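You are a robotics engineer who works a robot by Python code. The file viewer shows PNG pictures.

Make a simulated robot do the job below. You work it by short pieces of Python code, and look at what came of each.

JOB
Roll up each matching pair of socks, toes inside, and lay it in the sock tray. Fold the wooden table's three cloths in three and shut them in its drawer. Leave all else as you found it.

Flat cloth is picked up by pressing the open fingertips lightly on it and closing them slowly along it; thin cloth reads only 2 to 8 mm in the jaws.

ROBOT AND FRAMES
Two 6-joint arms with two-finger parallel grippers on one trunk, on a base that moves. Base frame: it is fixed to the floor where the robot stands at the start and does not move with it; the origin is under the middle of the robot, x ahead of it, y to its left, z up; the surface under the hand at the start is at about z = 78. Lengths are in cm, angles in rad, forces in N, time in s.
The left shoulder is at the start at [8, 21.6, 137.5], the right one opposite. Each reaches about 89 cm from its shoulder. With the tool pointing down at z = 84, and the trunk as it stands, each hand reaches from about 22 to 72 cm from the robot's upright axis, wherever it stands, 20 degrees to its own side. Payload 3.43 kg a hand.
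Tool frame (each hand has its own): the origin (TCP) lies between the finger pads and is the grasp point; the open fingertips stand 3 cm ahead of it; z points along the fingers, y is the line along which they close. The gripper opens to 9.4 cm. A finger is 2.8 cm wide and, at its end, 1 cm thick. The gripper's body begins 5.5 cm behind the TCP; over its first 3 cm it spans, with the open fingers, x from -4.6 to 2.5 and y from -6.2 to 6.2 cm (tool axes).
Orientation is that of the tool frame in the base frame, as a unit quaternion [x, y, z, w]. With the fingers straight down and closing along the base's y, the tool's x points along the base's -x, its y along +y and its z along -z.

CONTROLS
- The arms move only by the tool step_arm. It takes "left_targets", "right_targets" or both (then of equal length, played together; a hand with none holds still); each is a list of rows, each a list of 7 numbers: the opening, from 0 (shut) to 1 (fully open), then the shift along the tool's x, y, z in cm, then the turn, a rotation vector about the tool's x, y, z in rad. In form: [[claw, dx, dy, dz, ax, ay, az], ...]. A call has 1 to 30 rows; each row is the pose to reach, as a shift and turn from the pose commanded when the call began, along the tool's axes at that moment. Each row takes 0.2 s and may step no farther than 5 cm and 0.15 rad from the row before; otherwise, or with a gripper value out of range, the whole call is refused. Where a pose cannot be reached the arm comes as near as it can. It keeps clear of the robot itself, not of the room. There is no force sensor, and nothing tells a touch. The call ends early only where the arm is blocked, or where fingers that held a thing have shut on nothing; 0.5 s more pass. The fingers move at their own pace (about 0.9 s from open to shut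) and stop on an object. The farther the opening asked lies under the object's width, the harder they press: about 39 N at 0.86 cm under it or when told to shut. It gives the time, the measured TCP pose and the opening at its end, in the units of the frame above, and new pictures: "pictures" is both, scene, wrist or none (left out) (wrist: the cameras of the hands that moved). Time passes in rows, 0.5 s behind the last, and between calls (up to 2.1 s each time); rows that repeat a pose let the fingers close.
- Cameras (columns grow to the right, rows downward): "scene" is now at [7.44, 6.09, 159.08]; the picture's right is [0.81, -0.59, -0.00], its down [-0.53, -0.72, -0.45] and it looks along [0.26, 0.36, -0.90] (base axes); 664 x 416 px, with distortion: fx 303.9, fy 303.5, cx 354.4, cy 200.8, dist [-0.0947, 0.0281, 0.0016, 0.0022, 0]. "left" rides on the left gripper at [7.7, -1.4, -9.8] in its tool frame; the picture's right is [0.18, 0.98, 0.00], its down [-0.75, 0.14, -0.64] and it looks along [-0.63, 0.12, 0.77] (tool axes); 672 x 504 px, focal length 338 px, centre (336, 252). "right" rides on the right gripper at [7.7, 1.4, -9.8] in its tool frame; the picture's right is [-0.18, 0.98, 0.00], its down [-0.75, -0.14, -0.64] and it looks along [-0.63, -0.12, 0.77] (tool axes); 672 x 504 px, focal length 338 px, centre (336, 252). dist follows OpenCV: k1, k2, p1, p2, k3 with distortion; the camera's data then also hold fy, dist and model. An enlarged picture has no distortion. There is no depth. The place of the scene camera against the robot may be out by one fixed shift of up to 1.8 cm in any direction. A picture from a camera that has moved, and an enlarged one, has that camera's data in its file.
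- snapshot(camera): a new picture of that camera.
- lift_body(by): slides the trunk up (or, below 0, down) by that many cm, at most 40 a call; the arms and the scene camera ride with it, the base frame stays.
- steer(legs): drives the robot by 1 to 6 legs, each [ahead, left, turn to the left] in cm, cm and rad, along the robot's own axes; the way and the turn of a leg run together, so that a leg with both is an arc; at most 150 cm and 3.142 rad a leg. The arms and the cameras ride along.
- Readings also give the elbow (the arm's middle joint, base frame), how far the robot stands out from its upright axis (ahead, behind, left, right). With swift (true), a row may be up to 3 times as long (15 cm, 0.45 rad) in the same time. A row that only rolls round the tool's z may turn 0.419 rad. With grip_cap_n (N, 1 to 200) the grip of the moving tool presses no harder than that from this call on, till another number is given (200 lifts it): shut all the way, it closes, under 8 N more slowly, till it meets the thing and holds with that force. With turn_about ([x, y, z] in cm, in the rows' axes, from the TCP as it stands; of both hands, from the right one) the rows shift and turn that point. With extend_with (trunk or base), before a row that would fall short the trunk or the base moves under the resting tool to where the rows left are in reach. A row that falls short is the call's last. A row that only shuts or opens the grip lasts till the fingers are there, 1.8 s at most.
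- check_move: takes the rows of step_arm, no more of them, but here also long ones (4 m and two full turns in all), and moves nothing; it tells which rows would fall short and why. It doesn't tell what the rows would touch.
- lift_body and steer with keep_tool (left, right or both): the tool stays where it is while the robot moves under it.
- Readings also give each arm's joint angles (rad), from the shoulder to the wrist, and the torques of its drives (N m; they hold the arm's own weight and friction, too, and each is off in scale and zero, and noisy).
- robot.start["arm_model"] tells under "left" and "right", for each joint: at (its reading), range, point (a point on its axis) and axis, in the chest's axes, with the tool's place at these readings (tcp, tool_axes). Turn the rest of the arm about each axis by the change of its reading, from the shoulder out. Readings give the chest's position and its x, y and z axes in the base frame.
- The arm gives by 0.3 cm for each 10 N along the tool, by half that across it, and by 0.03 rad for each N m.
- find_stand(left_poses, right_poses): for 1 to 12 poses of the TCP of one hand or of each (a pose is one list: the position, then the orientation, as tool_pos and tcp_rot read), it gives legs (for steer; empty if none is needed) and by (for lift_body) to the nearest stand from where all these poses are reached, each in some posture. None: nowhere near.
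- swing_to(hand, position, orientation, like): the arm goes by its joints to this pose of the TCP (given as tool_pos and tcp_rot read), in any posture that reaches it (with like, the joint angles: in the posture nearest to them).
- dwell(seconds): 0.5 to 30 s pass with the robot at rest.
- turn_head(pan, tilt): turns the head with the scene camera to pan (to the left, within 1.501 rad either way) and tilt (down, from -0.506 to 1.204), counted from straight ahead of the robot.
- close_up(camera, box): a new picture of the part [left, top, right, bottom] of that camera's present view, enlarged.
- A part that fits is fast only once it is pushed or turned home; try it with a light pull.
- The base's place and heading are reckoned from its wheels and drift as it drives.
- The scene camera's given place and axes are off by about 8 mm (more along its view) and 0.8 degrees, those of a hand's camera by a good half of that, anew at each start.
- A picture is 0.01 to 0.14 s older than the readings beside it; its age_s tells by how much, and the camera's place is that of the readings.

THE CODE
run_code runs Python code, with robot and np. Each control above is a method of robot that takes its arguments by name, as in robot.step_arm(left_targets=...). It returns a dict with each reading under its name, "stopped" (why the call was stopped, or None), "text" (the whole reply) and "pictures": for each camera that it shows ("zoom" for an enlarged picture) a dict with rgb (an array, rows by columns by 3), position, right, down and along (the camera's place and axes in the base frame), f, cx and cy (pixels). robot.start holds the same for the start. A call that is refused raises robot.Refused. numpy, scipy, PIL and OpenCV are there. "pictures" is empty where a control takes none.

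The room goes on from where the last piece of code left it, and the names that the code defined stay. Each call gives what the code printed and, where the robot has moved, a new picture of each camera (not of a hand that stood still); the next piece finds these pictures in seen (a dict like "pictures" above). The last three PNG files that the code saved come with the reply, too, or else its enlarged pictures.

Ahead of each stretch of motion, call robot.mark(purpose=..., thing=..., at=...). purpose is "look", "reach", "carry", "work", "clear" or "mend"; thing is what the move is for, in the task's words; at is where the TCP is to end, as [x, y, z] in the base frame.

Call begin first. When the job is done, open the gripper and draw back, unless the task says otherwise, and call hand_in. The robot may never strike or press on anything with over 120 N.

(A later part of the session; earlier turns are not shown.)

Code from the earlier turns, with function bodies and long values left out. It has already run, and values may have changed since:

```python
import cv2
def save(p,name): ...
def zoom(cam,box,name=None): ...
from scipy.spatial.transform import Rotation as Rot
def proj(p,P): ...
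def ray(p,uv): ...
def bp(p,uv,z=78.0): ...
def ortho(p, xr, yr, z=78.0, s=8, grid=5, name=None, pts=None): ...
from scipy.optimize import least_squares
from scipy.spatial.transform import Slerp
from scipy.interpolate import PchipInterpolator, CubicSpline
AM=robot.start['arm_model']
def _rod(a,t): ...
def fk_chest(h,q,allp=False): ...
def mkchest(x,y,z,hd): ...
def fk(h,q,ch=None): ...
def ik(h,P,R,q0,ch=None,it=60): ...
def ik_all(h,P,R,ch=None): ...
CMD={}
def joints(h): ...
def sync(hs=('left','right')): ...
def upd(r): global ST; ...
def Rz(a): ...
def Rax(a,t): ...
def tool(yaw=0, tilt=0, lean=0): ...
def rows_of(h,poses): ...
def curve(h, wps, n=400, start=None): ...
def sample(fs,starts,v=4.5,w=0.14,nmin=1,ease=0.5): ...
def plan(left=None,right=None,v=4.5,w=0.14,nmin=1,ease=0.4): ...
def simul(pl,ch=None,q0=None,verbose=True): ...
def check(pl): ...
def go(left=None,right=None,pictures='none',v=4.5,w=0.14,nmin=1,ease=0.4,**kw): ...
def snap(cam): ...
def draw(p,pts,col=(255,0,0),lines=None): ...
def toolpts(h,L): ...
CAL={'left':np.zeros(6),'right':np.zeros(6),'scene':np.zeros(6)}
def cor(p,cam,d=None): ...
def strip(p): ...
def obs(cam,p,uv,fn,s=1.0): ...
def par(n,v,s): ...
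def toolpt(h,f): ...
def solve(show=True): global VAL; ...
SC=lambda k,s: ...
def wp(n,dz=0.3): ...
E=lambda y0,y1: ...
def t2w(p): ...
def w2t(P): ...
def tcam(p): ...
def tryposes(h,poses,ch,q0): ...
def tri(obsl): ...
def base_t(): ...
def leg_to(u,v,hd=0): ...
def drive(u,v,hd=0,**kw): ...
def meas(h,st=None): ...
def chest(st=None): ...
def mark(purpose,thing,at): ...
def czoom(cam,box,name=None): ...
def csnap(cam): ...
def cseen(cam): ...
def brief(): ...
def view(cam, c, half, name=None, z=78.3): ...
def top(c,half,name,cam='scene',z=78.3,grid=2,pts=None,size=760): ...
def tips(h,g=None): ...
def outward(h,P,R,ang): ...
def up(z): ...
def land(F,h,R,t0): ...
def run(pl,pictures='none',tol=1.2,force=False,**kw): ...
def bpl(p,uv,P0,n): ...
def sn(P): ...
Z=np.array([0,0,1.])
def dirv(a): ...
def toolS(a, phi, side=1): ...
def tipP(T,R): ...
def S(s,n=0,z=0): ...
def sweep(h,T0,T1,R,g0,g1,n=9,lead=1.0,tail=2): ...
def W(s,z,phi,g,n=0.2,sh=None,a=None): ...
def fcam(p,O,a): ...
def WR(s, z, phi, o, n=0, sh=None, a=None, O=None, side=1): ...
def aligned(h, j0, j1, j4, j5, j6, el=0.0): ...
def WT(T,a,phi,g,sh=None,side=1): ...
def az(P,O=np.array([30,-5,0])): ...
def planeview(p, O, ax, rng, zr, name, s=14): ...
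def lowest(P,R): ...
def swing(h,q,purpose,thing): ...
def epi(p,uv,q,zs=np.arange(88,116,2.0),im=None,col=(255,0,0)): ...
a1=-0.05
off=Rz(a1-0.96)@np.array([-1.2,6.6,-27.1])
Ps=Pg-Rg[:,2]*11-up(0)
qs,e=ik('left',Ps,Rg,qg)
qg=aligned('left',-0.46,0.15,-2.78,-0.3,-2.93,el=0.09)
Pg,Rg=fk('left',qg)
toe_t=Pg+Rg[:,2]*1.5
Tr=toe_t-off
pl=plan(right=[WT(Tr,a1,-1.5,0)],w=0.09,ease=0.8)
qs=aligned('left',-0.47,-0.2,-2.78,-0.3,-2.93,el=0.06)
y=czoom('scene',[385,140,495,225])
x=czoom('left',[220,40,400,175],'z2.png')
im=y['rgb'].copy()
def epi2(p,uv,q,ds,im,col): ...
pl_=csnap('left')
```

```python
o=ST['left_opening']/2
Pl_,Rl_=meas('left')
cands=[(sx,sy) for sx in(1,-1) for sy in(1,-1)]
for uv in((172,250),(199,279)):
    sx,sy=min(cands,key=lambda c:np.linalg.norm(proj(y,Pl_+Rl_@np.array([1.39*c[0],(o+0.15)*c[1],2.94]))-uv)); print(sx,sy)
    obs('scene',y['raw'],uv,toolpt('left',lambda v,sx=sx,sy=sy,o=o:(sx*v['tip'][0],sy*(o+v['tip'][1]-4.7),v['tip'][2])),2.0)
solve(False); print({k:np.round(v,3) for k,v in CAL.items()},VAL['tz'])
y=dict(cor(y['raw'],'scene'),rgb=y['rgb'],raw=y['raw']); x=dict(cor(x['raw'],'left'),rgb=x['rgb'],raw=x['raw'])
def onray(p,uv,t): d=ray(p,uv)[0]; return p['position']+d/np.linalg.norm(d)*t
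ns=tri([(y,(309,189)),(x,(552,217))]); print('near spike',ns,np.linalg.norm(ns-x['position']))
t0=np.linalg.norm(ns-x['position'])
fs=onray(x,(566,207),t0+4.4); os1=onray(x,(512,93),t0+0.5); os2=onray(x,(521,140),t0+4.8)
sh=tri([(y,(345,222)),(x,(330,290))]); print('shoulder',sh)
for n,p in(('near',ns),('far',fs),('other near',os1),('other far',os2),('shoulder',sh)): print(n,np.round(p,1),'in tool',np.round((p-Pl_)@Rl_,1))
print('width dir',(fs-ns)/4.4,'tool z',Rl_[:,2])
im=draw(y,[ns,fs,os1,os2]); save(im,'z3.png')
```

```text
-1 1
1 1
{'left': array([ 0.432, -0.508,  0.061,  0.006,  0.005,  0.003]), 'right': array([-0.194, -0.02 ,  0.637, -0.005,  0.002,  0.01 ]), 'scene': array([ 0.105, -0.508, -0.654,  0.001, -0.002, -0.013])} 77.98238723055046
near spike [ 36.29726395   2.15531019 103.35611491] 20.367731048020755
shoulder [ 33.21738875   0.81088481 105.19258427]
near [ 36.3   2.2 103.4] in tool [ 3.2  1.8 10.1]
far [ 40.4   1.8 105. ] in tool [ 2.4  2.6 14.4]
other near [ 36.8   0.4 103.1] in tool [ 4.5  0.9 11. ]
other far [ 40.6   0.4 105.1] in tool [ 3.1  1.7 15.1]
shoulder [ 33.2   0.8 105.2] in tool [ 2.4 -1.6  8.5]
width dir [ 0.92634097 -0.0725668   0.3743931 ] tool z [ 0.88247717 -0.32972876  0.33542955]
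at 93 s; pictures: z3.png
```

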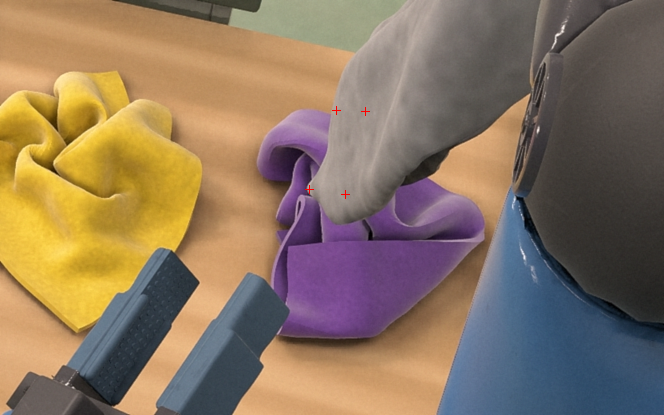

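```python
def ikp(h,P,q,ch=None,along=0.0):
    q=np.array(q,float)
    def f(x):
        qq=q.copy(); qq[[0,1,3]]=x; p,R=fk(h,qq,ch); return p+R[:,2]*along-np.array(P)
    s=least_squares(f,q[[0,1,3]]); q[[0,1,3]]=s.x; return q
def jposes(h,qs,gs):
    # poses from joint values, shifted so that the present joints map onto the measured pose
    P0,R0=fk(h,joints(h)); Pm,Rm=meas(h); dR=Rm@R0.T
    out=[]
    for q,g in zip(qs,gs):
        P,R=fk(h,q); U,_,V=np.linalg.svd(R); out.append((P+Pm-P0,U@V,g))
    return out
q0=joints('left'); q0[4:]=[-2.77,-0.3,-2.93]
T0=meas('left')[0]+meas('left')[1][:,2]*3
way=np.array([T0,[31.3,1.6,104.6],[35.0,1.2,105.4],[38.55,0.95,106.55]])
f=PchipInterpolator([0,0.35,0.65,1],way); n=10
ss=np.arange(1,n+1)/n; ss=0.5*ss+0.5*(3*ss**2-2*ss**3)
qs=[ikp('left',f(s),q0,along=3) for s in ss]
ps=jposes('left',qs,[1.0]*n); print(np.round(qs[-1],2),ps[-1][0],ps[-1][1][:,2])
c=check({'left':ps}); assert 'every row' in c['text']
mark('reach','the hanging toes of the grey socks',ps[-1][0])
r=run({'left':ps}); brief()
y=czoom('scene',[405,135,515,220],'z1.png'); x=czoom('left',[140,60,520,345],'z2.png')
```

```text
[-0.46  0.1   0.    1.57 -2.77 -0.3  -2.93] [ 35.92027491   1.86701802 105.38774574] [ 0.87707287 -0.31736098  0.36059007]
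every row is in reach
t 95.8 stopped None base [-25.01   4.19   0.  ] chestz 134.59
  left [ 35.96   1.85 105.31] open 9.4 q [-0.464, 0.098, 0.0, 1.56, -2.77, -0.304, -2.929] cmd-meas [-0.04  0.02  0.08] tq [0.11, 11.21, 0.36, 8.07, -0.06, -0.95, -0.09]
  right [ 31.22  -3.75 133.85] open 0.79 q [-0.48, 0.524, 0.0, 2.416, -0.527, -1.468, -1.47] cmd-meas [-0.16  0.02 -0.11] tq [0.17, 9.26, -0.53, 5.1, -0.12, 1.01, 0.06]
at 96 s; pictures: scene, left, z1.png, z2.png
```

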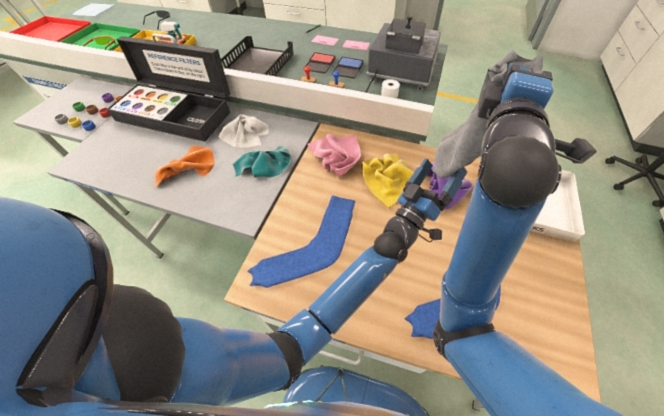

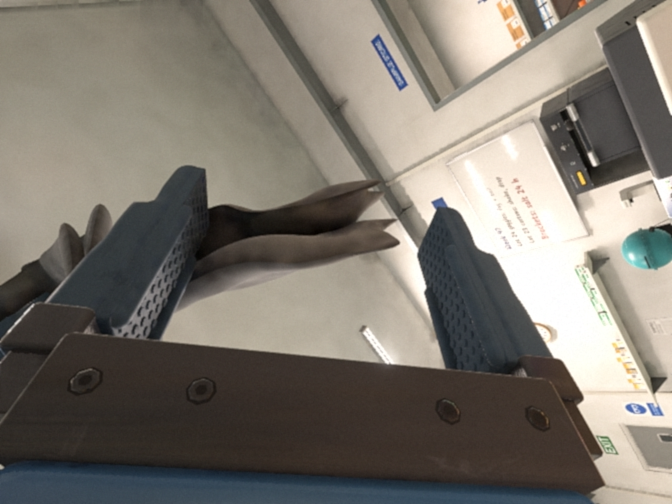

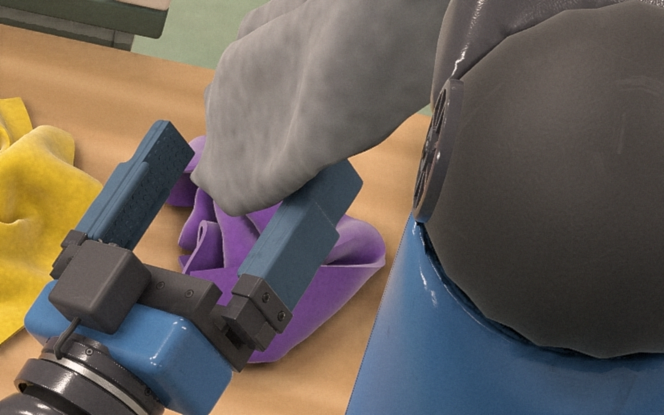

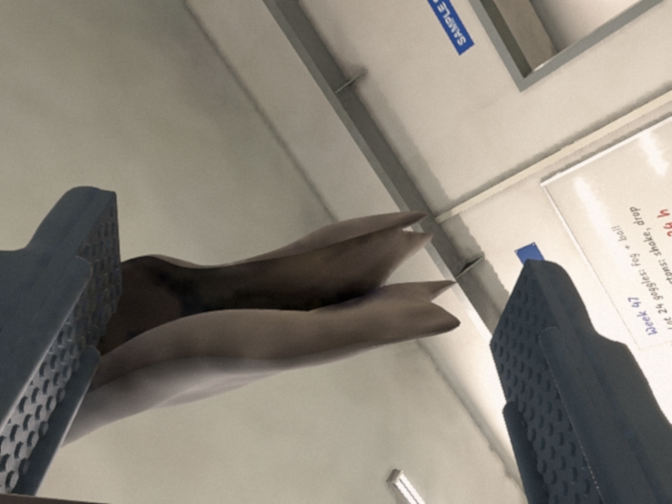

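```python
P,R=CMD['left']
r=run({'left':[(P+R[:,2]*0.03*k,R,g) for k,g in enumerate((0.8,0.6,0.4,0.25,0.13,0.0,0.0))]}); brief()
y=czoom('scene',[405,135,515,220],'z1.png'); x=czoom('left',[200,100,460,295],'z2.png')
```

```text
t 104.8 stopped None base [-25.01   4.19   0.  ] chestz 134.59
  left [ 36.08   1.8  105.37] open 0.65 q [-0.463, 0.099, 0.0, 1.56, -2.765, -0.298, -2.932] cmd-meas [-0.01  0.01  0.08] tq [0.43, 12.17, 0.39, 7.47, -0.22, -1.13, 0.01]
  right [ 31.23  -3.75 133.85] open 0.79 q [-0.48, 0.524, 0.0, 2.416, -0.527, -1.468, -1.47] cmd-meas [-0.17  0.02 -0.11] tq [-0.23, 9.27, -0.4, 5.45, -0.18, 0.96, -0.03]
at 105 s; pictures: scene, left, z1.png, z2.png
```

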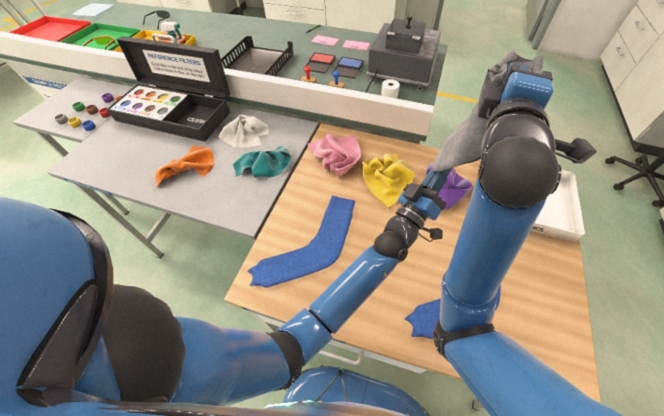

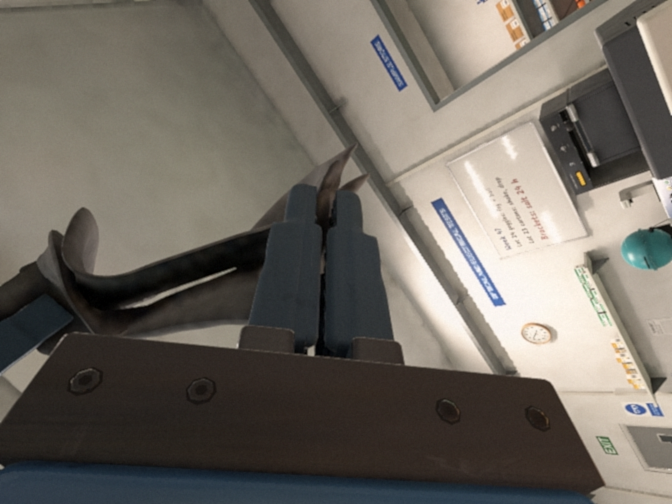

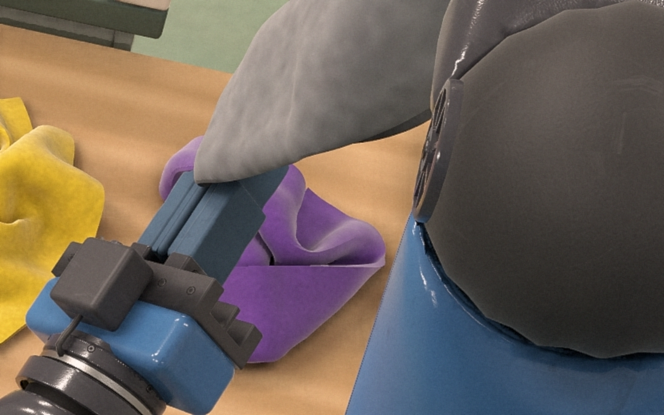

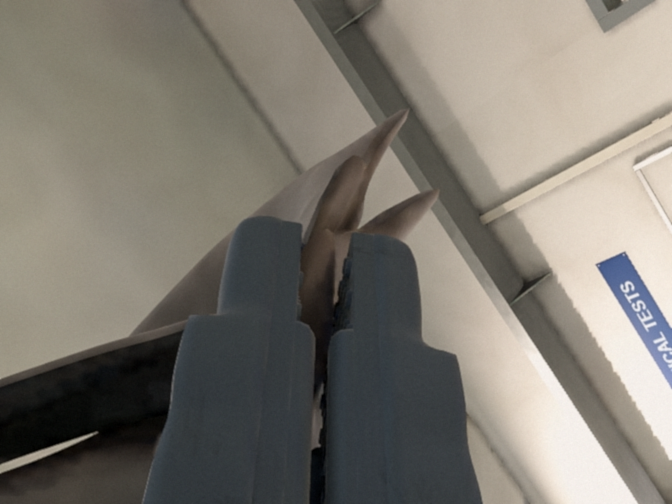

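```python
def mframe(P,R):
    C=P+R[:,2]*2.0; A=R[:,2].copy(); A[2]=0; A/=np.linalg.norm(A); Bn=np.cross(A,Z); return C,A,Bn   # Bn: to the right of the axis
qA=joints('left'); qB=aligned('left',-0.44,0.27,-2.77,-0.2,-2.93,el=-0.08)
PB,RB=fk('left',qB); print(np.round(qB,2),PB,RB[:,2])
C1,A1,B1=mframe(PB,RB); aB=np.arctan2(-B1[1],-B1[0]); print(C1,aB)
n=26; ss=np.arange(1,n+1)/n; ss=0.6*ss+0.4*(3*ss**2-2*ss**3)
pL=jposes('left',[qA+(qB-qA)*s for s in ss],[0]*n)
Rr0=CMD['right'][1]; Rr1=toolS(aB,-0.45,-1); sl=Slerp([0,1],Rot.from_matrix([Rr0,Rr1]))
print('turn',Rot.from_matrix(Rr0.T@Rr1).magnitude())
C0,A0,B0=mframe(*CMD['left']); d0=CMD['right'][0]+Rr0[:,2]*3-C0; x0=d0@A0; b0=np.arctan2(d0@B0,d0[2]); r0=np.hypot(d0@B0,d0[2]); print(x0,b0,r0)
pR=[]
for s,(P,R,g) in zip(ss,pL):
    C,A,Bn=mframe(P,R); b=b0+(1.38-b0)*s; rr=r0+(21.3-r0)*s**0.8; T=C+A*(x0+(4-x0)*s)+rr*(Bn*np.sin(b)+Z*np.cos(b)); Rr=sl(s).as_matrix(); pR.append((tipP(T,Rr),Rr,0))
pl={'left':pL,'right':pR}; qq=simul(pl); print(np.round(qq['right'][::3],2)); c=check(pl)
```

```text
[-0.44  0.27  0.    1.22 -2.77 -0.2  -2.93] [42.3042343  -0.46342172 96.60385328] [ 0.92801083 -0.35716022  0.10592865]
[44.16025597 -1.17774216 96.81571058] 1.2034038125772883
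turn 2.470866722431417
-1.8402175470312525 0.2173948125989355 28.012277982939047
left rows 26 ik err 0.00 max dq 0.02 end [-0.44  0.27  0.    1.22 -2.77 -0.2  -2.93]
right rows 26 ik err 4.13 max dq 0.10 end [ 0.26  0.71  0.    1.39  0.49 -1.99  0.33]
[[-0.48  0.51  0.    2.41 -0.55 -1.49 -1.42]
 [-0.43  0.53  0.    2.4  -0.58 -1.63 -1.25]
 [-0.36  0.56  0.    2.36 -0.56 -1.79 -1.06]
 [-0.25  0.6   0.    2.28 -0.47 -1.96 -0.82]
 [-0.12  0.62  0.    2.17 -0.3  -2.01 -0.55]
 [ 0.    0.64  0.    2.02 -0.08 -2.01 -0.27]
 [ 0.11  0.66  0.    1.83  0.14 -2.01 -0.01]
 [ 0.19  0.68  0.    1.63  0.32 -2.01  0.18]
 [ 0.25  0.7   0.    1.44  0.46 -2.01  0.31]]
right hand would fall short: row 12, 13, 14, 15, 16, 17, 18, 19, 20, 21, 22, 23, 24, 25, 26 (row 12: joint 5 at its end (1 is at the shoulder); short by 1.2 cm and 0.087 rad; another posture of the arm reaches the last pose; with extend_with the robot looks for a place from which the rows are in reach)
at 105 s; pictures: scene
```

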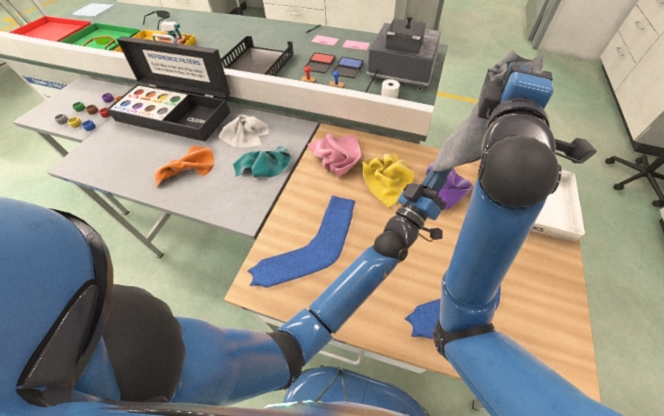

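```python
def ikfree(h,P,R,q):
    rg=AM[h]['range'][5][:]; AM[h]['range'][5]=[-2.9,2.9]
    try: return ik(h,P,R,q)
    finally: AM[h]['range'][5]=rg
def soft(h,ps,lim=1.95,along=3.0,q0=None):
    # tilt the tool outward about its tips just enough to keep the wrist pitch inside its range
    q=joints(h) if q0 is None else q0; out=[]
    for P,R,g in ps:
        T=P+R[:,2]*along
        for it in range(12):
            q,e=ikfree(h,P,R,q); ex=abs(q[5])-lim
            if ex<0.003: break
            ax=chest()[1]@fk_chest(h,q,True)[3][5]; R=Rax(ax,-np.sign(q[5])*ex*0.8)@R; P=T-R[:,2]*along
        out.append((P,R,g))
    return out
def steps(ps,h):
    P0,R0=CMD[h]; a=b=0
    for P,R,g in ps:
        a=max(a,np.linalg.norm(P-P0)); b=max(b,Rot.from_matrix(R0.T@R).magnitude()); P0,R0=P,R
    return round(a,2),round(b,3)
pl={'left':pL,'right':soft('right',pR)}; qq=simul(pl); print(steps(pl['right'],'right'),np.round(pl['right'][-1][1].T,2)); c=check(pl)
assert 'every row' in c['text']
mark('work','roll the grey socks',pl['right'][-1][0])
r=run(pl); brief()
y=view('scene',C1+B1*9,15,'z1.png',z=95)
```

```text
left rows 26 ik err 0.00 max dq 0.02 end [-0.44  0.27  0.    1.22 -2.77 -0.2  -2.93]
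right rows 26 ik err 0.00 max dq 0.09 end [ 0.27  0.66  0.    1.46  0.5  -1.95  0.35]
(np.float64(1.77), 0.113) [[-0.92  0.39 -0.06]
 [ 0.32  0.83  0.46]
 [ 0.23  0.4  -0.89]]
every row is in reach
t 110.5 stopped None base [-25.01   4.19   0.  ] chestz 134.59
  left [42.36 -0.51 96.57] open 0.65 q [-0.44, 0.271, 0.0, 1.222, -2.758, -0.195, -2.946] cmd-meas [-0.02  0.03  0.09] tq [0.19, 14.47, 0.36, 7.87, -0.01, -1.1, -0.07]
  right [ 39.85 -23.34 103.6 ] open 0.79 q [0.267, 0.668, 0.0, 1.45, 0.504, -1.958, 0.344] cmd-meas [-0.1  -0.01 -0.02] tq [-0.45, 12.67, -0.41, 8.71, 0.65, 0.12, 0.01]
at 111 s; pictures: scene, right, left, z1.png
```

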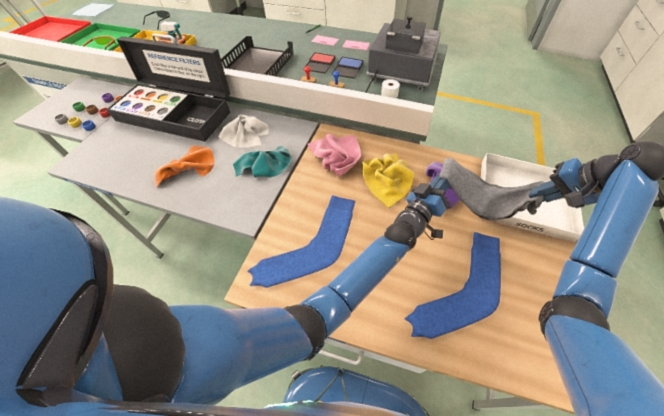

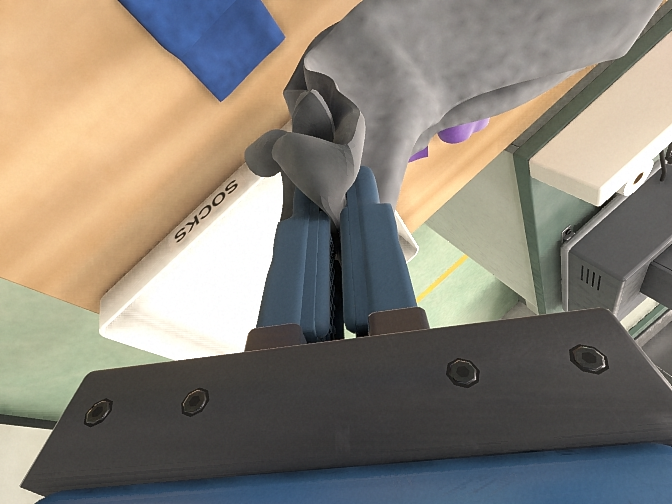

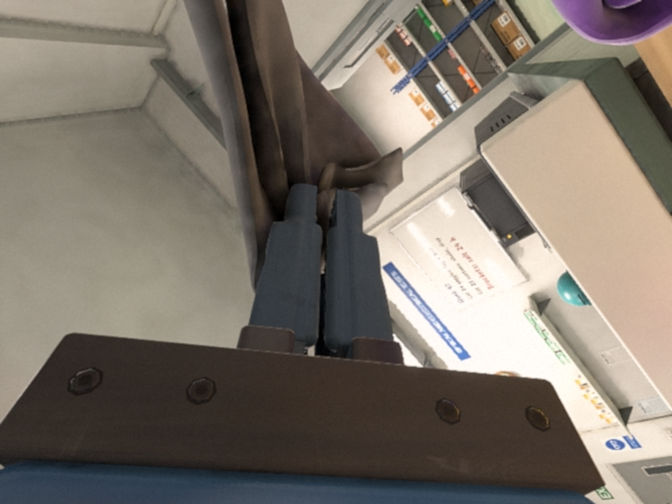

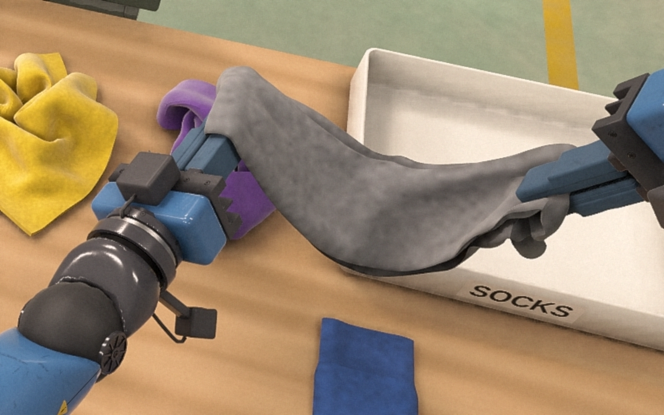

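```python
def Lrem(th): return 25.3-(2.2*min(th,4.2)+2.9*max(th-4.2,0))
def feed(pL,ths,axs,ratio,beta=1.38,phi=-0.45):
    pR=[]
    for (P,R,g),th,ax,rt in zip(pL,ths,axs,ratio):
        C,A,Bn=mframe(P,R); d=rt*Lrem(th); rr=np.sqrt(max(d*d-ax*ax,1)+2.5**2)
        T=C+R[:,2]*ax+rr*(Bn*np.sin(beta)+Z*np.cos(beta)); Rr=toolS(np.arctan2(-Bn[1],-Bn[0]),phi,-1); pR.append((tipP(T,Rr),Rr,0))
    return soft('right',pR)
def easeS(n,e=0.4): s=np.arange(1,n+1)/n; return (1-e)*s+e*(3*s**2-2*s**3)
PW,RW=CMD['left']
def spin(th): return (PW,RW@Rax([0,0,1],-th),0)
ss=easeS(16); ths=3.0*ss
pL=[spin(t) for t in ths]; pR=feed(pL,ths,4+0*ss,0.85+0.02*ss)
pl={'left':pL,'right':pR}; simul(pl); print(steps(pR,'right'),steps(pL,'left')); c=check(pl); assert 'every row' in c['text']
mark('work','roll the grey socks',pR[-1][0]); r=run(pl); brief()
y=view('scene',C1+B1*6,12,'z1.png',z=96)
ortho(fcam(y,C1,np.arctan2(A1[1],A1[0])),(-14,10),(-20,6),z=98,s=26,grid=2,name='o1.png')
```

```text
left rows 16 ik err 0.00 max dq 0.22 end [-0.44  0.27  0.    1.22 -2.77 -0.2   0.07]
right rows 16 ik err 0.01 max dq 0.03 end [ 0.17  0.72  0.    1.34  0.47 -1.93  0.4 ]
(np.float64(0.44), 0.011) (0, 0.224)
every row is in reach
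t 114.9 stopped None base [-25.01   4.19   0.  ] chestz 134.59
  left [42.37 -0.42 96.58] open 0.65 q [-0.438, 0.269, 0.0, 1.229, -2.749, -0.187, 0.045] cmd-meas [-0.03 -0.06  0.08] tq [-0.44, 14.18, 0.37, 7.47, -0.07, -1.23, -0.07]
  right [ 41.93 -18.49 103.02] open 0.79 q [0.169, 0.728, 0.0, 1.326, 0.475, -1.929, 0.393] cmd-meas [-0.12  0.02  0.01] tq [-0.28, 13.74, -0.11, 8.85, 0.74, 0.02, 0.03]
at 115 s; pictures: scene, right, left, z1.png, o1.png
```

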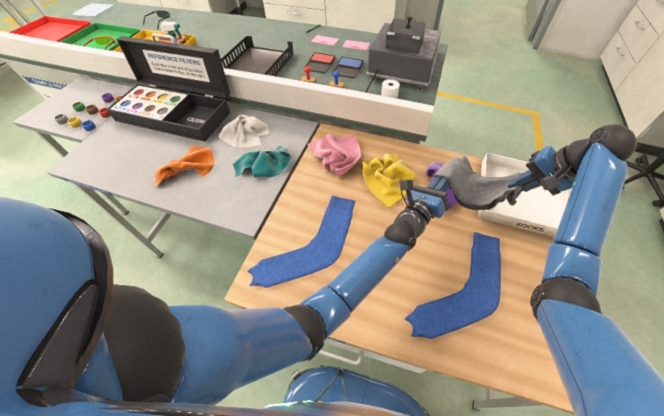

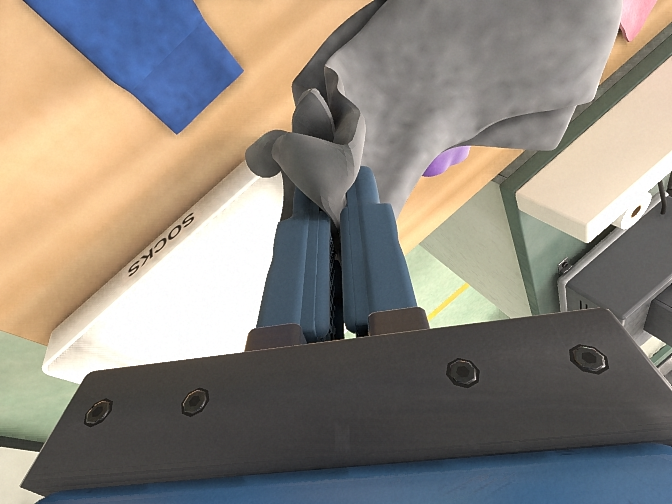

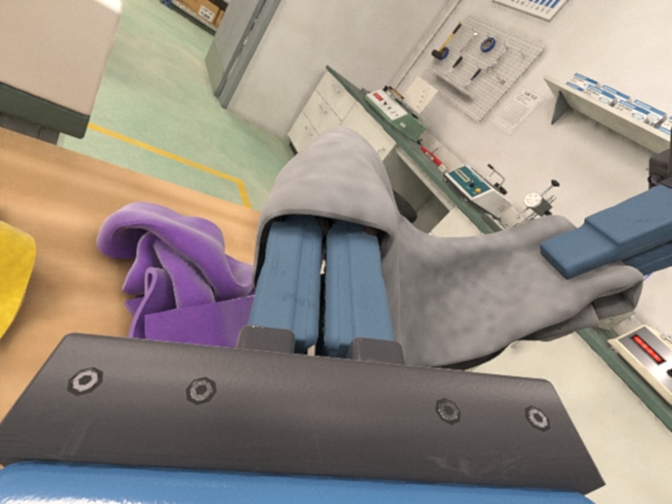

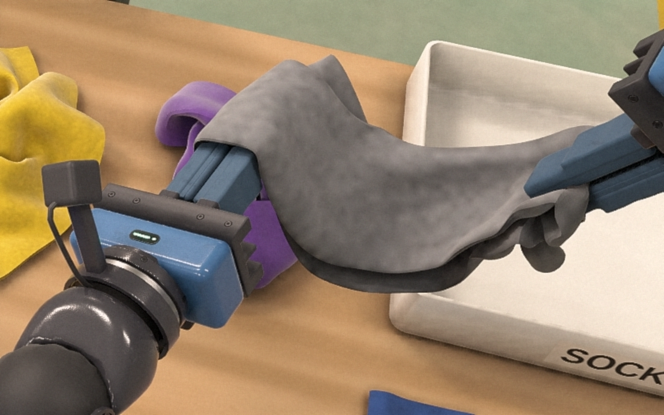

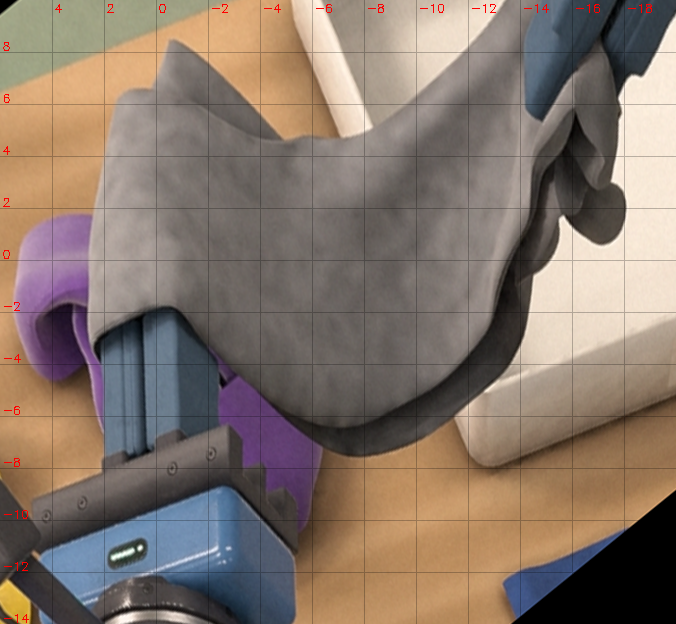

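```python
ss=easeS(18); ths=3.0+2.85*np.clip((ss-0.12)/0.88,0,1)
axs=np.interp(ss,[0,0.3,1],[4,-2.0,-2.0])
pL=[spin(t) for t in ths]; pR=feed(pL,ths,axs,0.87+0.04*ss)
pl={'left':pL,'right':pR}; simul(pl); print(steps(pR,'right'),steps(pL,'left')); c=check(pl); assert 'every row' in c['text']
mark('work','roll the grey socks',pR[-1][0]); r=run(pl); brief()
y=view('scene',C1+B1*4,10,'z1.png',z=96)
ortho(fcam(y,C1,np.arctan2(A1[1],A1[0])),(-14,10),(-20,6),z=98,s=26,grid=2,name='o1.png')
```

```text
left rows 18 ik err 0.01 max dq 0.22 end [-0.44  0.27  0.    1.22 -2.77 -0.2   2.91]
right rows 18 ik err 0.01 max dq 0.08 end [ 0.04  0.58  0.    1.54  0.46 -1.93  0.53]
(np.float64(1.27), 0.029) (0, 0.215)
every row is in reach
t 119.4 stopped None base [-25.01   4.19   0.  ] chestz 134.59
  left [42.32 -0.47 96.62] open 0.61 q [-0.44, 0.267, 0.0, 1.23, -2.744, -0.187, 2.896] cmd-meas [ 0.03 -0.01  0.04] tq [-0.13, 14.19, 0.36, 7.88, -0.19, -1.08, 0.02]
  right [ 38.31 -11.21 101.35] open 0.79 q [0.044, 0.588, 0.0, 1.529, 0.459, -1.93, 0.531] cmd-meas [-0.09  0.01 -0.02] tq [0.05, 12.3, -0.3, 8.61, 0.74, 0.11, 0.01]
at 120 s; pictures: scene, right, left, z1.png, o1.png
```

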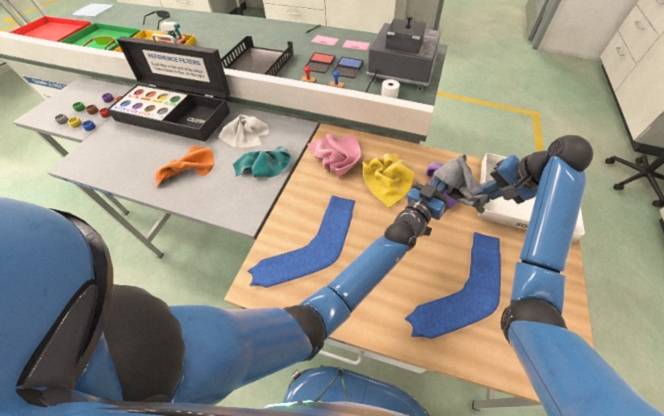

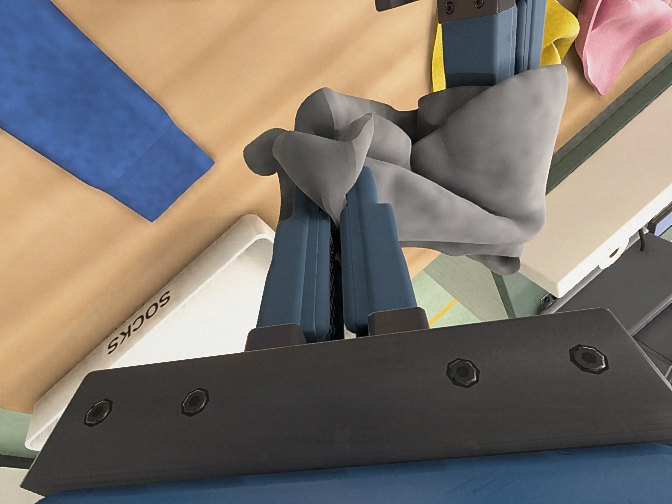

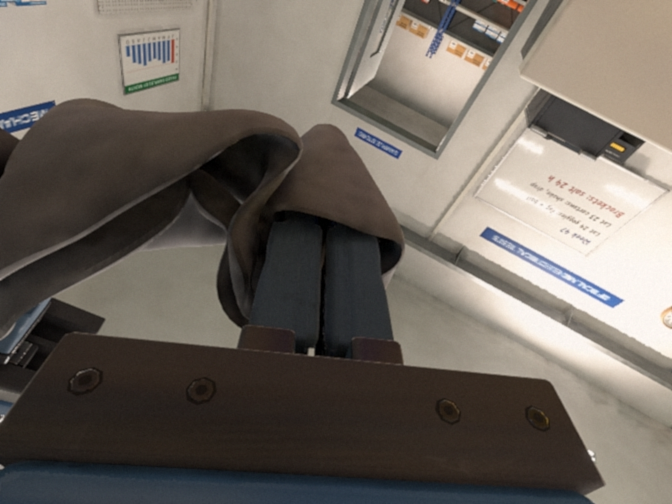

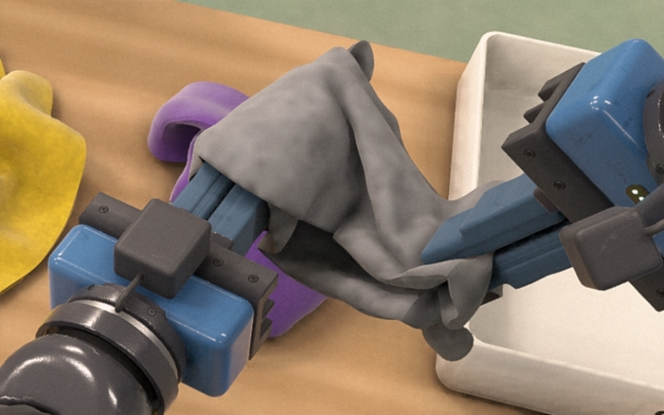

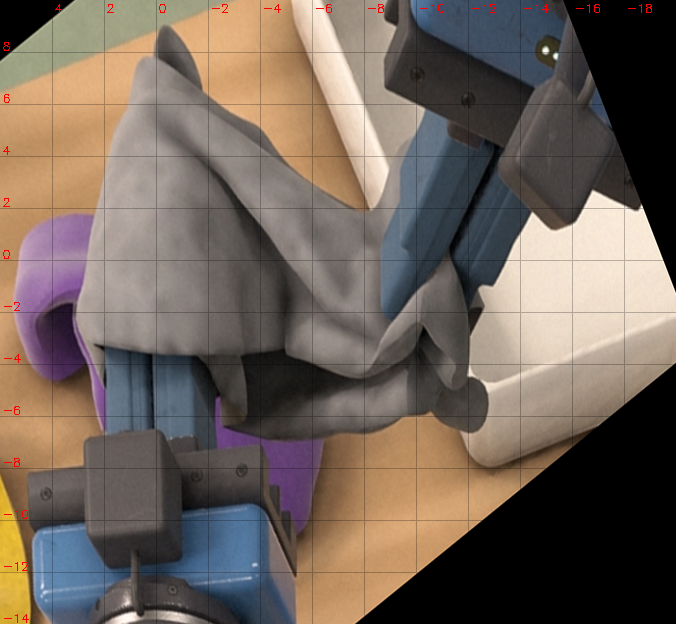

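```python
qA=joints('left'); CW=meas('left')[0]+meas('left')[1][:,2]*2; CWm=fk('left',qA)[0]+fk('left',qA)[1][:,2]*2
def cone(j4s,qA,j5=-0.2,j6=2.88):
    qs=[];q=qA.copy()
    for j4 in j4s:
        q=q.copy(); q[4]=j4; q[5]=j5; q[6]=j6; q=ikp('left',CWm,q,along=2); qs.append(q)
    return qs
ss=easeS(24,0.25); j4s=qA[4]+2.7*ss; qs=cone(j4s,qA)
pL=jposes('left',qs,[0]*len(qs))
pR=[]
Tn=meas('right')[0]+meas('right')[1][:,2]*3
Rr0=CMD['right'][1]
for (P,R,g),s in zip(pL,ss):
    C,A,Bn=mframe(P,R); rr=np.interp(s,[0,0.25,1],[10.4,10.0,6.0]); ax=np.interp(s,[0,0.3,1],[-2,-0.5,0.0]); beta=1.38
    T=C+R[:,2]*ax+rr*(Bn*np.sin(beta)+Z*np.cos(beta)); Rr=toolS(aB,-0.45-0.25*s,-1); pR.append((tipP(T,Rr),Rr,0))
pR=soft('right',pR)
pl={'left':pL,'right':pR}; qq=simul(pl); print(steps(pR,'right'),steps(pL,'left'),np.round([p[1][:,2] for p in pL[::4]],2)); c=check(pl)
```

```text
left rows 24 ik err 0.00 max dq 0.13 end [-0.42  0.25  0.    1.4  -0.05 -0.2   2.88]
right rows 24 ik err 0.00 max dq 0.01 end [ 0.06  0.58  0.    1.41  0.67 -1.71  0.5 ]
(np.float64(0.31), 0.012) (np.float64(0.06), 0.127) [[ 0.93 -0.34  0.1 ]
 [ 0.95 -0.31  0.07]
 [ 0.96 -0.28  0.02]
 [ 0.96 -0.28 -0.04]
 [ 0.95 -0.32 -0.08]
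 [ 0.93 -0.36 -0.11]]
every row is in reach
at 120 s; pictures: scene
```

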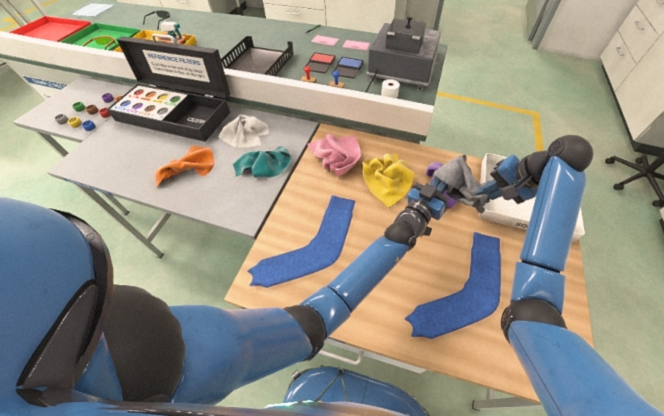

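```python
mark('work','roll the grey socks',pR[13][0]); r=run({'left':pL[:14],'right':pR[:14]}); brief()
y=view('scene',C1+B1*3,9,'z1.png',z=96)
```

```text
t 122.8 stopped None base [-25.01   4.19   0.  ] chestz 134.59
  left [42.26 -0.63 96.83] open 0.61 q [-0.476, 0.258, 0.0, 1.349, -1.101, -0.201, 2.843] cmd-meas [0.   0.03 0.08] tq [0.59, 14.89, 0.42, 7.92, -0.17, 0.45, -0.05]
  right [ 40.99 -10.32 100.89] open 0.79 q [0.072, 0.618, 0.0, 1.41, 0.586, -1.796, 0.497] cmd-meas [-0.02 -0.03 -0.03] tq [-0.01, 12.52, 0.01, 9.12, 0.88, 0.17, 0.03]
at 123 s; pictures: scene, right, left, z1.png
```

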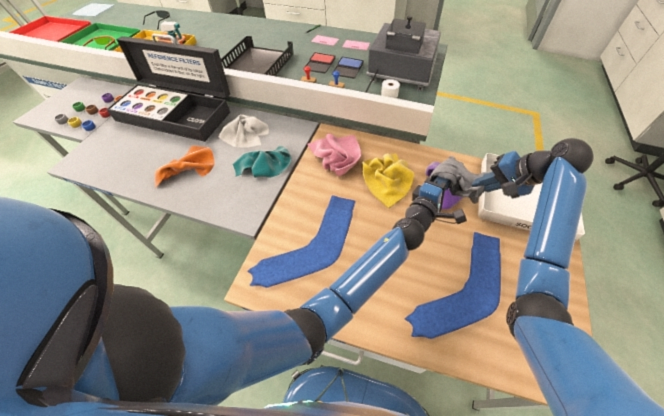

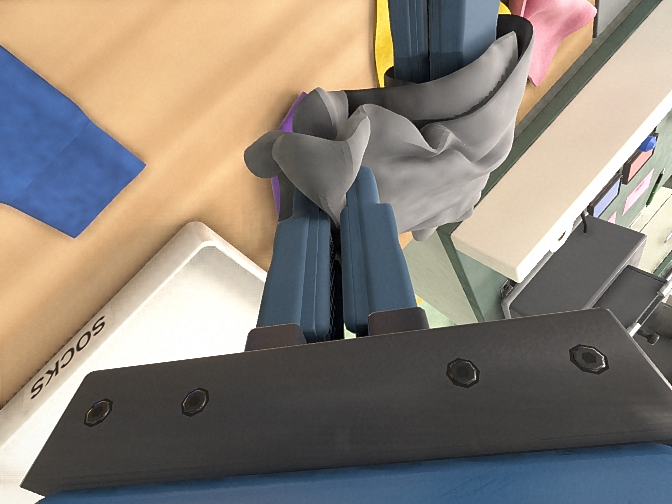

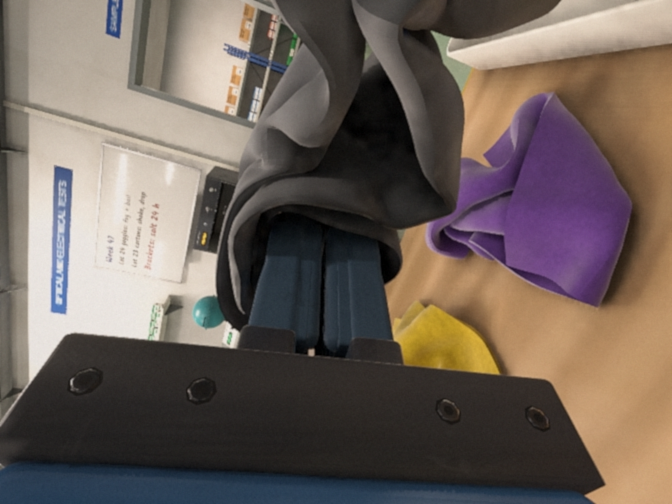

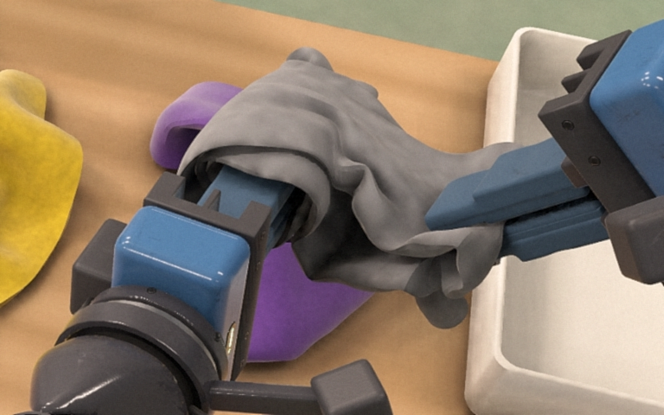

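```python
qA=joints('left'); CWm=fk('left',qA)[0]+fk('left',qA)[1][:,2]*2
ss=easeS(16,0.25); j4s=qA[4]+1.85*ss; qs=cone(j4s,qA,j6=2.86)
pL=jposes('left',qs,[0]*len(qs)); pR=[]
for (P,R,g),s in zip(pL,ss):
    C,A,Bn=mframe(P,R); rr=np.interp(s,[0,0.3,1],[8.0,7.8,6.0]); ax=-0.3; beta=1.38+0.1*s
    T=C+R[:,2]*ax+rr*(Bn*np.sin(beta)+Z*np.cos(beta)); Rr=toolS(aB,-0.6-0.25*s,-1); pR.append((tipP(T,Rr),Rr,0))
pR=soft('right',pR)
pl={'left':pL,'right':pR}; qq=simul(pl); print(steps(pR,'right'),steps(pL,'left')); c=check(pl); assert 'every row' in c['text']
mark('work','roll the grey socks',pR[-1][0]); r=run(pl); brief()
y=view('scene',C1+B1*3,9,'z1.png',z=96)
```

```text
left rows 16 ik err 0.00 max dq 0.13 end [-0.37  0.26  0.    1.37  0.75 -0.2   2.86]
right rows 16 ik err 0.01 max dq 0.02 end [ 0.11  0.51  0.    1.42  0.81 -1.63  0.44]
(np.float64(0.24), 0.018) (np.float64(0.07), 0.129)
every row is in reach
t 127.5 stopped None base [-25.01   4.19   0.  ] chestz 134.59
  left [42.41 -0.25 96.83] open 0.54 q [-0.37, 0.255, 0.0, 1.381, 0.733, -0.213, 2.871] cmd-meas [0.02 0.01 0.06] tq [1.86, 16.17, 0.36, 8.48, 0.17, 1.45, -0.01]
  right [40.3  -8.31 99.3 ] open 0.79 q [0.105, 0.518, 0.0, 1.419, 0.815, -1.627, 0.447] cmd-meas [-0.1  -0.09 -0.03] tq [1.12, 10.92, -0.13, 8.22, 0.83, -0.14, -0.06]
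at 128 s; pictures: scene, right, left, z1.png
```

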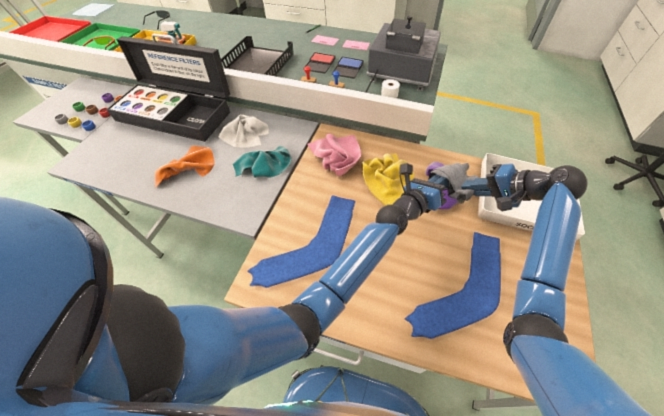

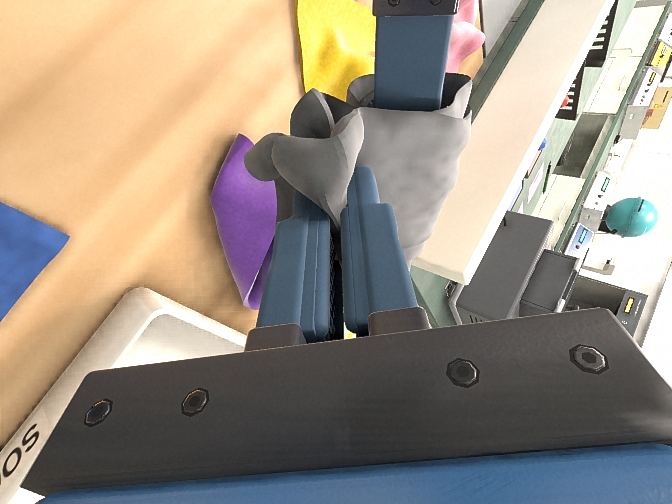

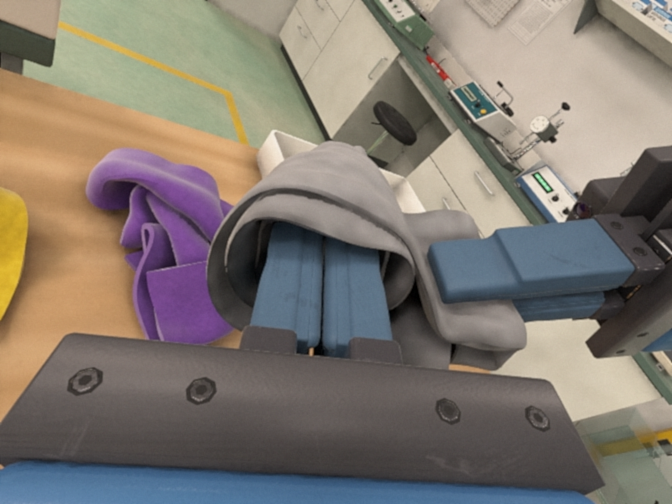

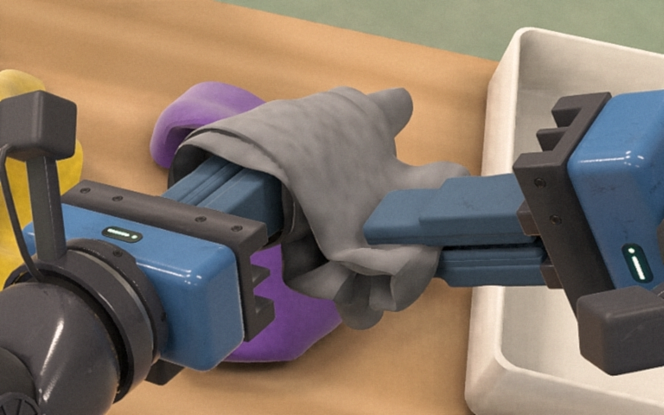

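```python
qA=joints('left'); CWm=fk('left',qA)[0]+fk('left',qA)[1][:,2]*2
n=16; ss=np.arange(1,n+1)/n
j4s=qA[4]+1.2*np.clip((ss-0.3)/0.7,0,1); qs=cone(j4s,qA,j6=2.86); pL=jposes('left',qs,[0]*n)
Pr,Rr=CMD['right']; C,A,Bn=mframe(*pL[-1][:2]); aB=np.arctan2(-Bn[1],-Bn[0])
f,_=curve('right',[(Pr+Rr[:,2]*0.4,Rr,0.35,3),(Pr-Rr[:,2]*5+up(0.5),Rr,0.5,5),WT(C+A*3+Bn*5+up(8),aB,-0.45,0.75,sh=8,side=-1)])
pR=soft('right',[f(s) for s in ss]); pR=[(P,R,max(g,0.35)) for P,R,g in pR]
pl={'left':pL,'right':pR}; qq=simul(pl); print(steps(pR,'right'),steps(pL,'left')); c=check(pl); assert 'every row' in c['text']
mark('work','roll the grey socks',pR[-1][0]); r=run(pl); brief()
y=view('scene',C1+B1*1,8,'z1.png',z=95)
```

```text
left rows 16 ik err 0.00 max dq 0.11 end [-0.35  0.27  0.    1.27  1.95 -0.2   2.85]
right rows 16 ik err 0.00 max dq 0.06 end [-0.03  0.76  0.    1.41  0.4  -1.89  0.75]
(np.float64(1.59), 0.054) (np.float64(0.08), 0.108)
every row is in reach
t 131.6 stopped None base [-25.01   4.19   0.  ] chestz 134.59
  left [42.4  -0.16 96.42] open 0.5 q [-0.353, 0.264, 0.0, 1.271, 1.929, -0.204, 2.869] cmd-meas [ 0.03 -0.04  0.15] tq [0.02, 14.56, 0.38, 8.14, 0.13, -0.39, -0.06]
  right [ 43.46  -8.12 107.37] open 6.98 q [-0.028, 0.763, 0.0, 1.41, 0.396, -1.895, 0.749] cmd-meas [-0.   -0.06 -0.03] tq [0.38, 13.33, -0.33, 8.84, 0.7, 0.21, -0.02]
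at 132 s; pictures: scene, right, left, z1.png
```

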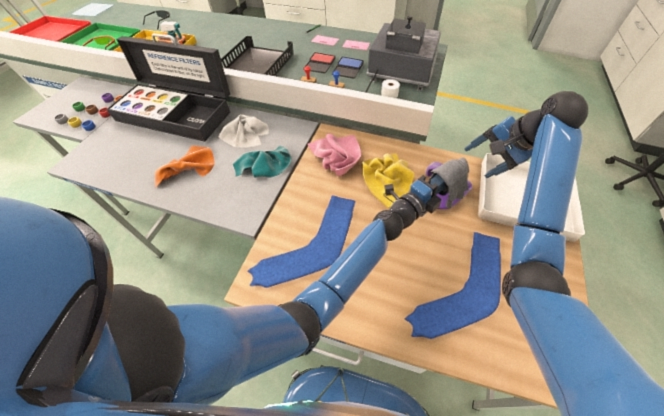

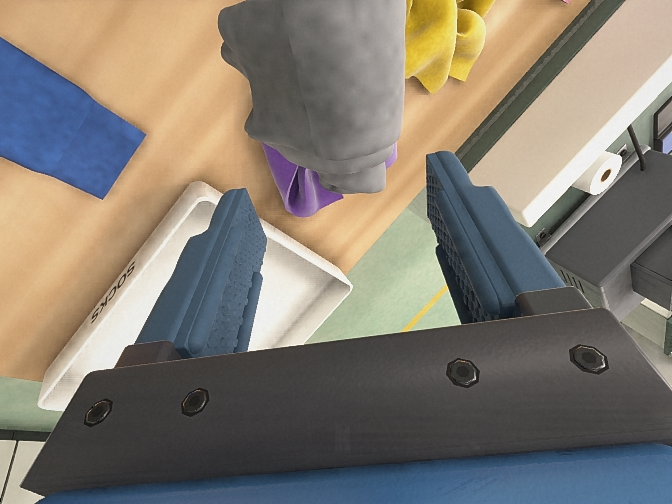

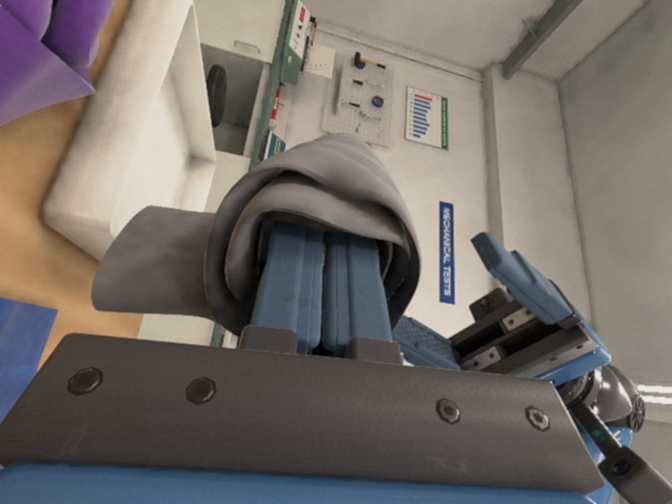

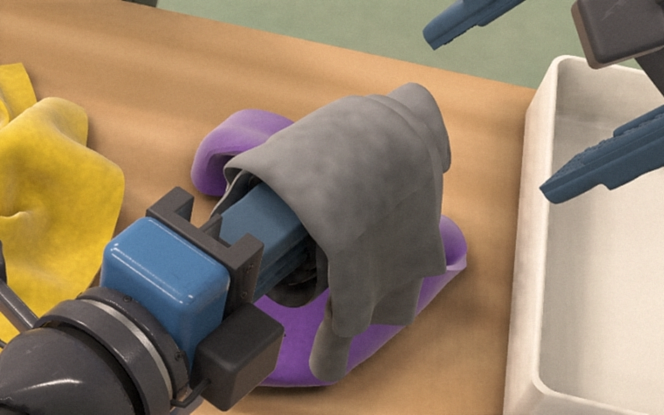

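```python
pr_=csnap('right'); pl_=csnap('left'); C,A,Bn=mframe(*meas('left'))
def cab(P): P=np.atleast_2d(P)-C; return np.round(np.c_[P@A,P@Bn,P[:,2]],1)
print('tip end',cab(tri([(pr_,(375,192)),(y,(412,86))])),'outer wrap end',cab(tri([(pr_,(380,150)),(y,(362,96))])),'cuff corner',cab(tri([(pr_,(246,128)),(y,(444,268))])),'inner cuff',cab(tri([(pl_,(97,308)),(y,(325,380))])))
qA=joints('left'); C0m=fk('left',qA)[0]+fk('left',qA)[1][:,2]*2
n=12; ss=easeS(n); qs=[];q=qA.copy()
for s in ss:
    q=q.copy(); q[4]=qA[4]+(2.76-qA[4])*s; q[6]=qA[6]+(2.92-qA[6])*s; q[5]=-0.2; q=ikp('left',C0m-A*5*s+up(-0.5*s),q,along=2); qs.append(q)
pL=jposes('left',qs,[0]*n); C,A,Bn=mframe(*pL[-1][:2]); aB=np.arctan2(-Bn[1],-Bn[0]); print(C,A,pL[-1][1][:,2])
f,_=curve('right',[WT(C+A*2.9+up(5.0),aB,0,0.85,side=-1)])
pR=soft('right',[f(s) for s in ss])
pl={'left':pL,'right':pR}; qq=simul(pl); print(steps(pR,'right'),steps(pL,'left'),pR[-1][1][:,2]); c=check(pl); assert 'every row' in c['text']
mark('reach','the grey roll',pR[-1][0]); r=run(pl); brief()
y=view('scene',C,8,'z1.png',z=96)
```

```text
tip end [[ 9.5 -1.6 -0.8]] outer wrap end [[ 5.9 -2.1  0.3]] cuff corner [[ 1.7  6.2 -0.9]] inner cuff [[-1.9  4.5 -8.3]]
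[39.83436984  1.40097312 95.99144152] [ 0.89859759 -0.43877372  0.        ] [ 0.89206713 -0.43558498  0.12034104]
left rows 12 ik err 0.01 max dq 0.08 end [-0.38  0.12  0.    1.38  2.76 -0.2   2.92]
right rows 12 ik err 0.01 max dq 0.04 end [-0.28  0.89  0.    1.11 -0.   -1.95  0.74]
(np.float64(0.9), 0.046) (np.float64(0.5), 0.088) [ 0.04312449  0.01262583 -0.99898992]
every row is in reach
t 135.1 stopped None base [-25.01   4.19   0.  ] chestz 134.59
  left [38.02  2.28 95.67] open 0.5 q [-0.379, 0.124, 0.0, 1.381, 2.742, -0.201, 2.937] cmd-meas [ 0.03 -0.01  0.08] tq [0.39, 12.56, 0.41, 7.54, 0.0, -1.08, 0.02]
  right [ 42.32   0.11 104.  ] open 8.1 q [-0.283, 0.894, 0.0, 1.101, 0.007, -1.955, 0.733] cmd-meas [-0.   -0.02 -0.01] tq [0.09, 14.85, -0.02, 8.81, 0.16, -0.08, -0.03]
at 136 s; pictures: scene, right, left, z1.png
```

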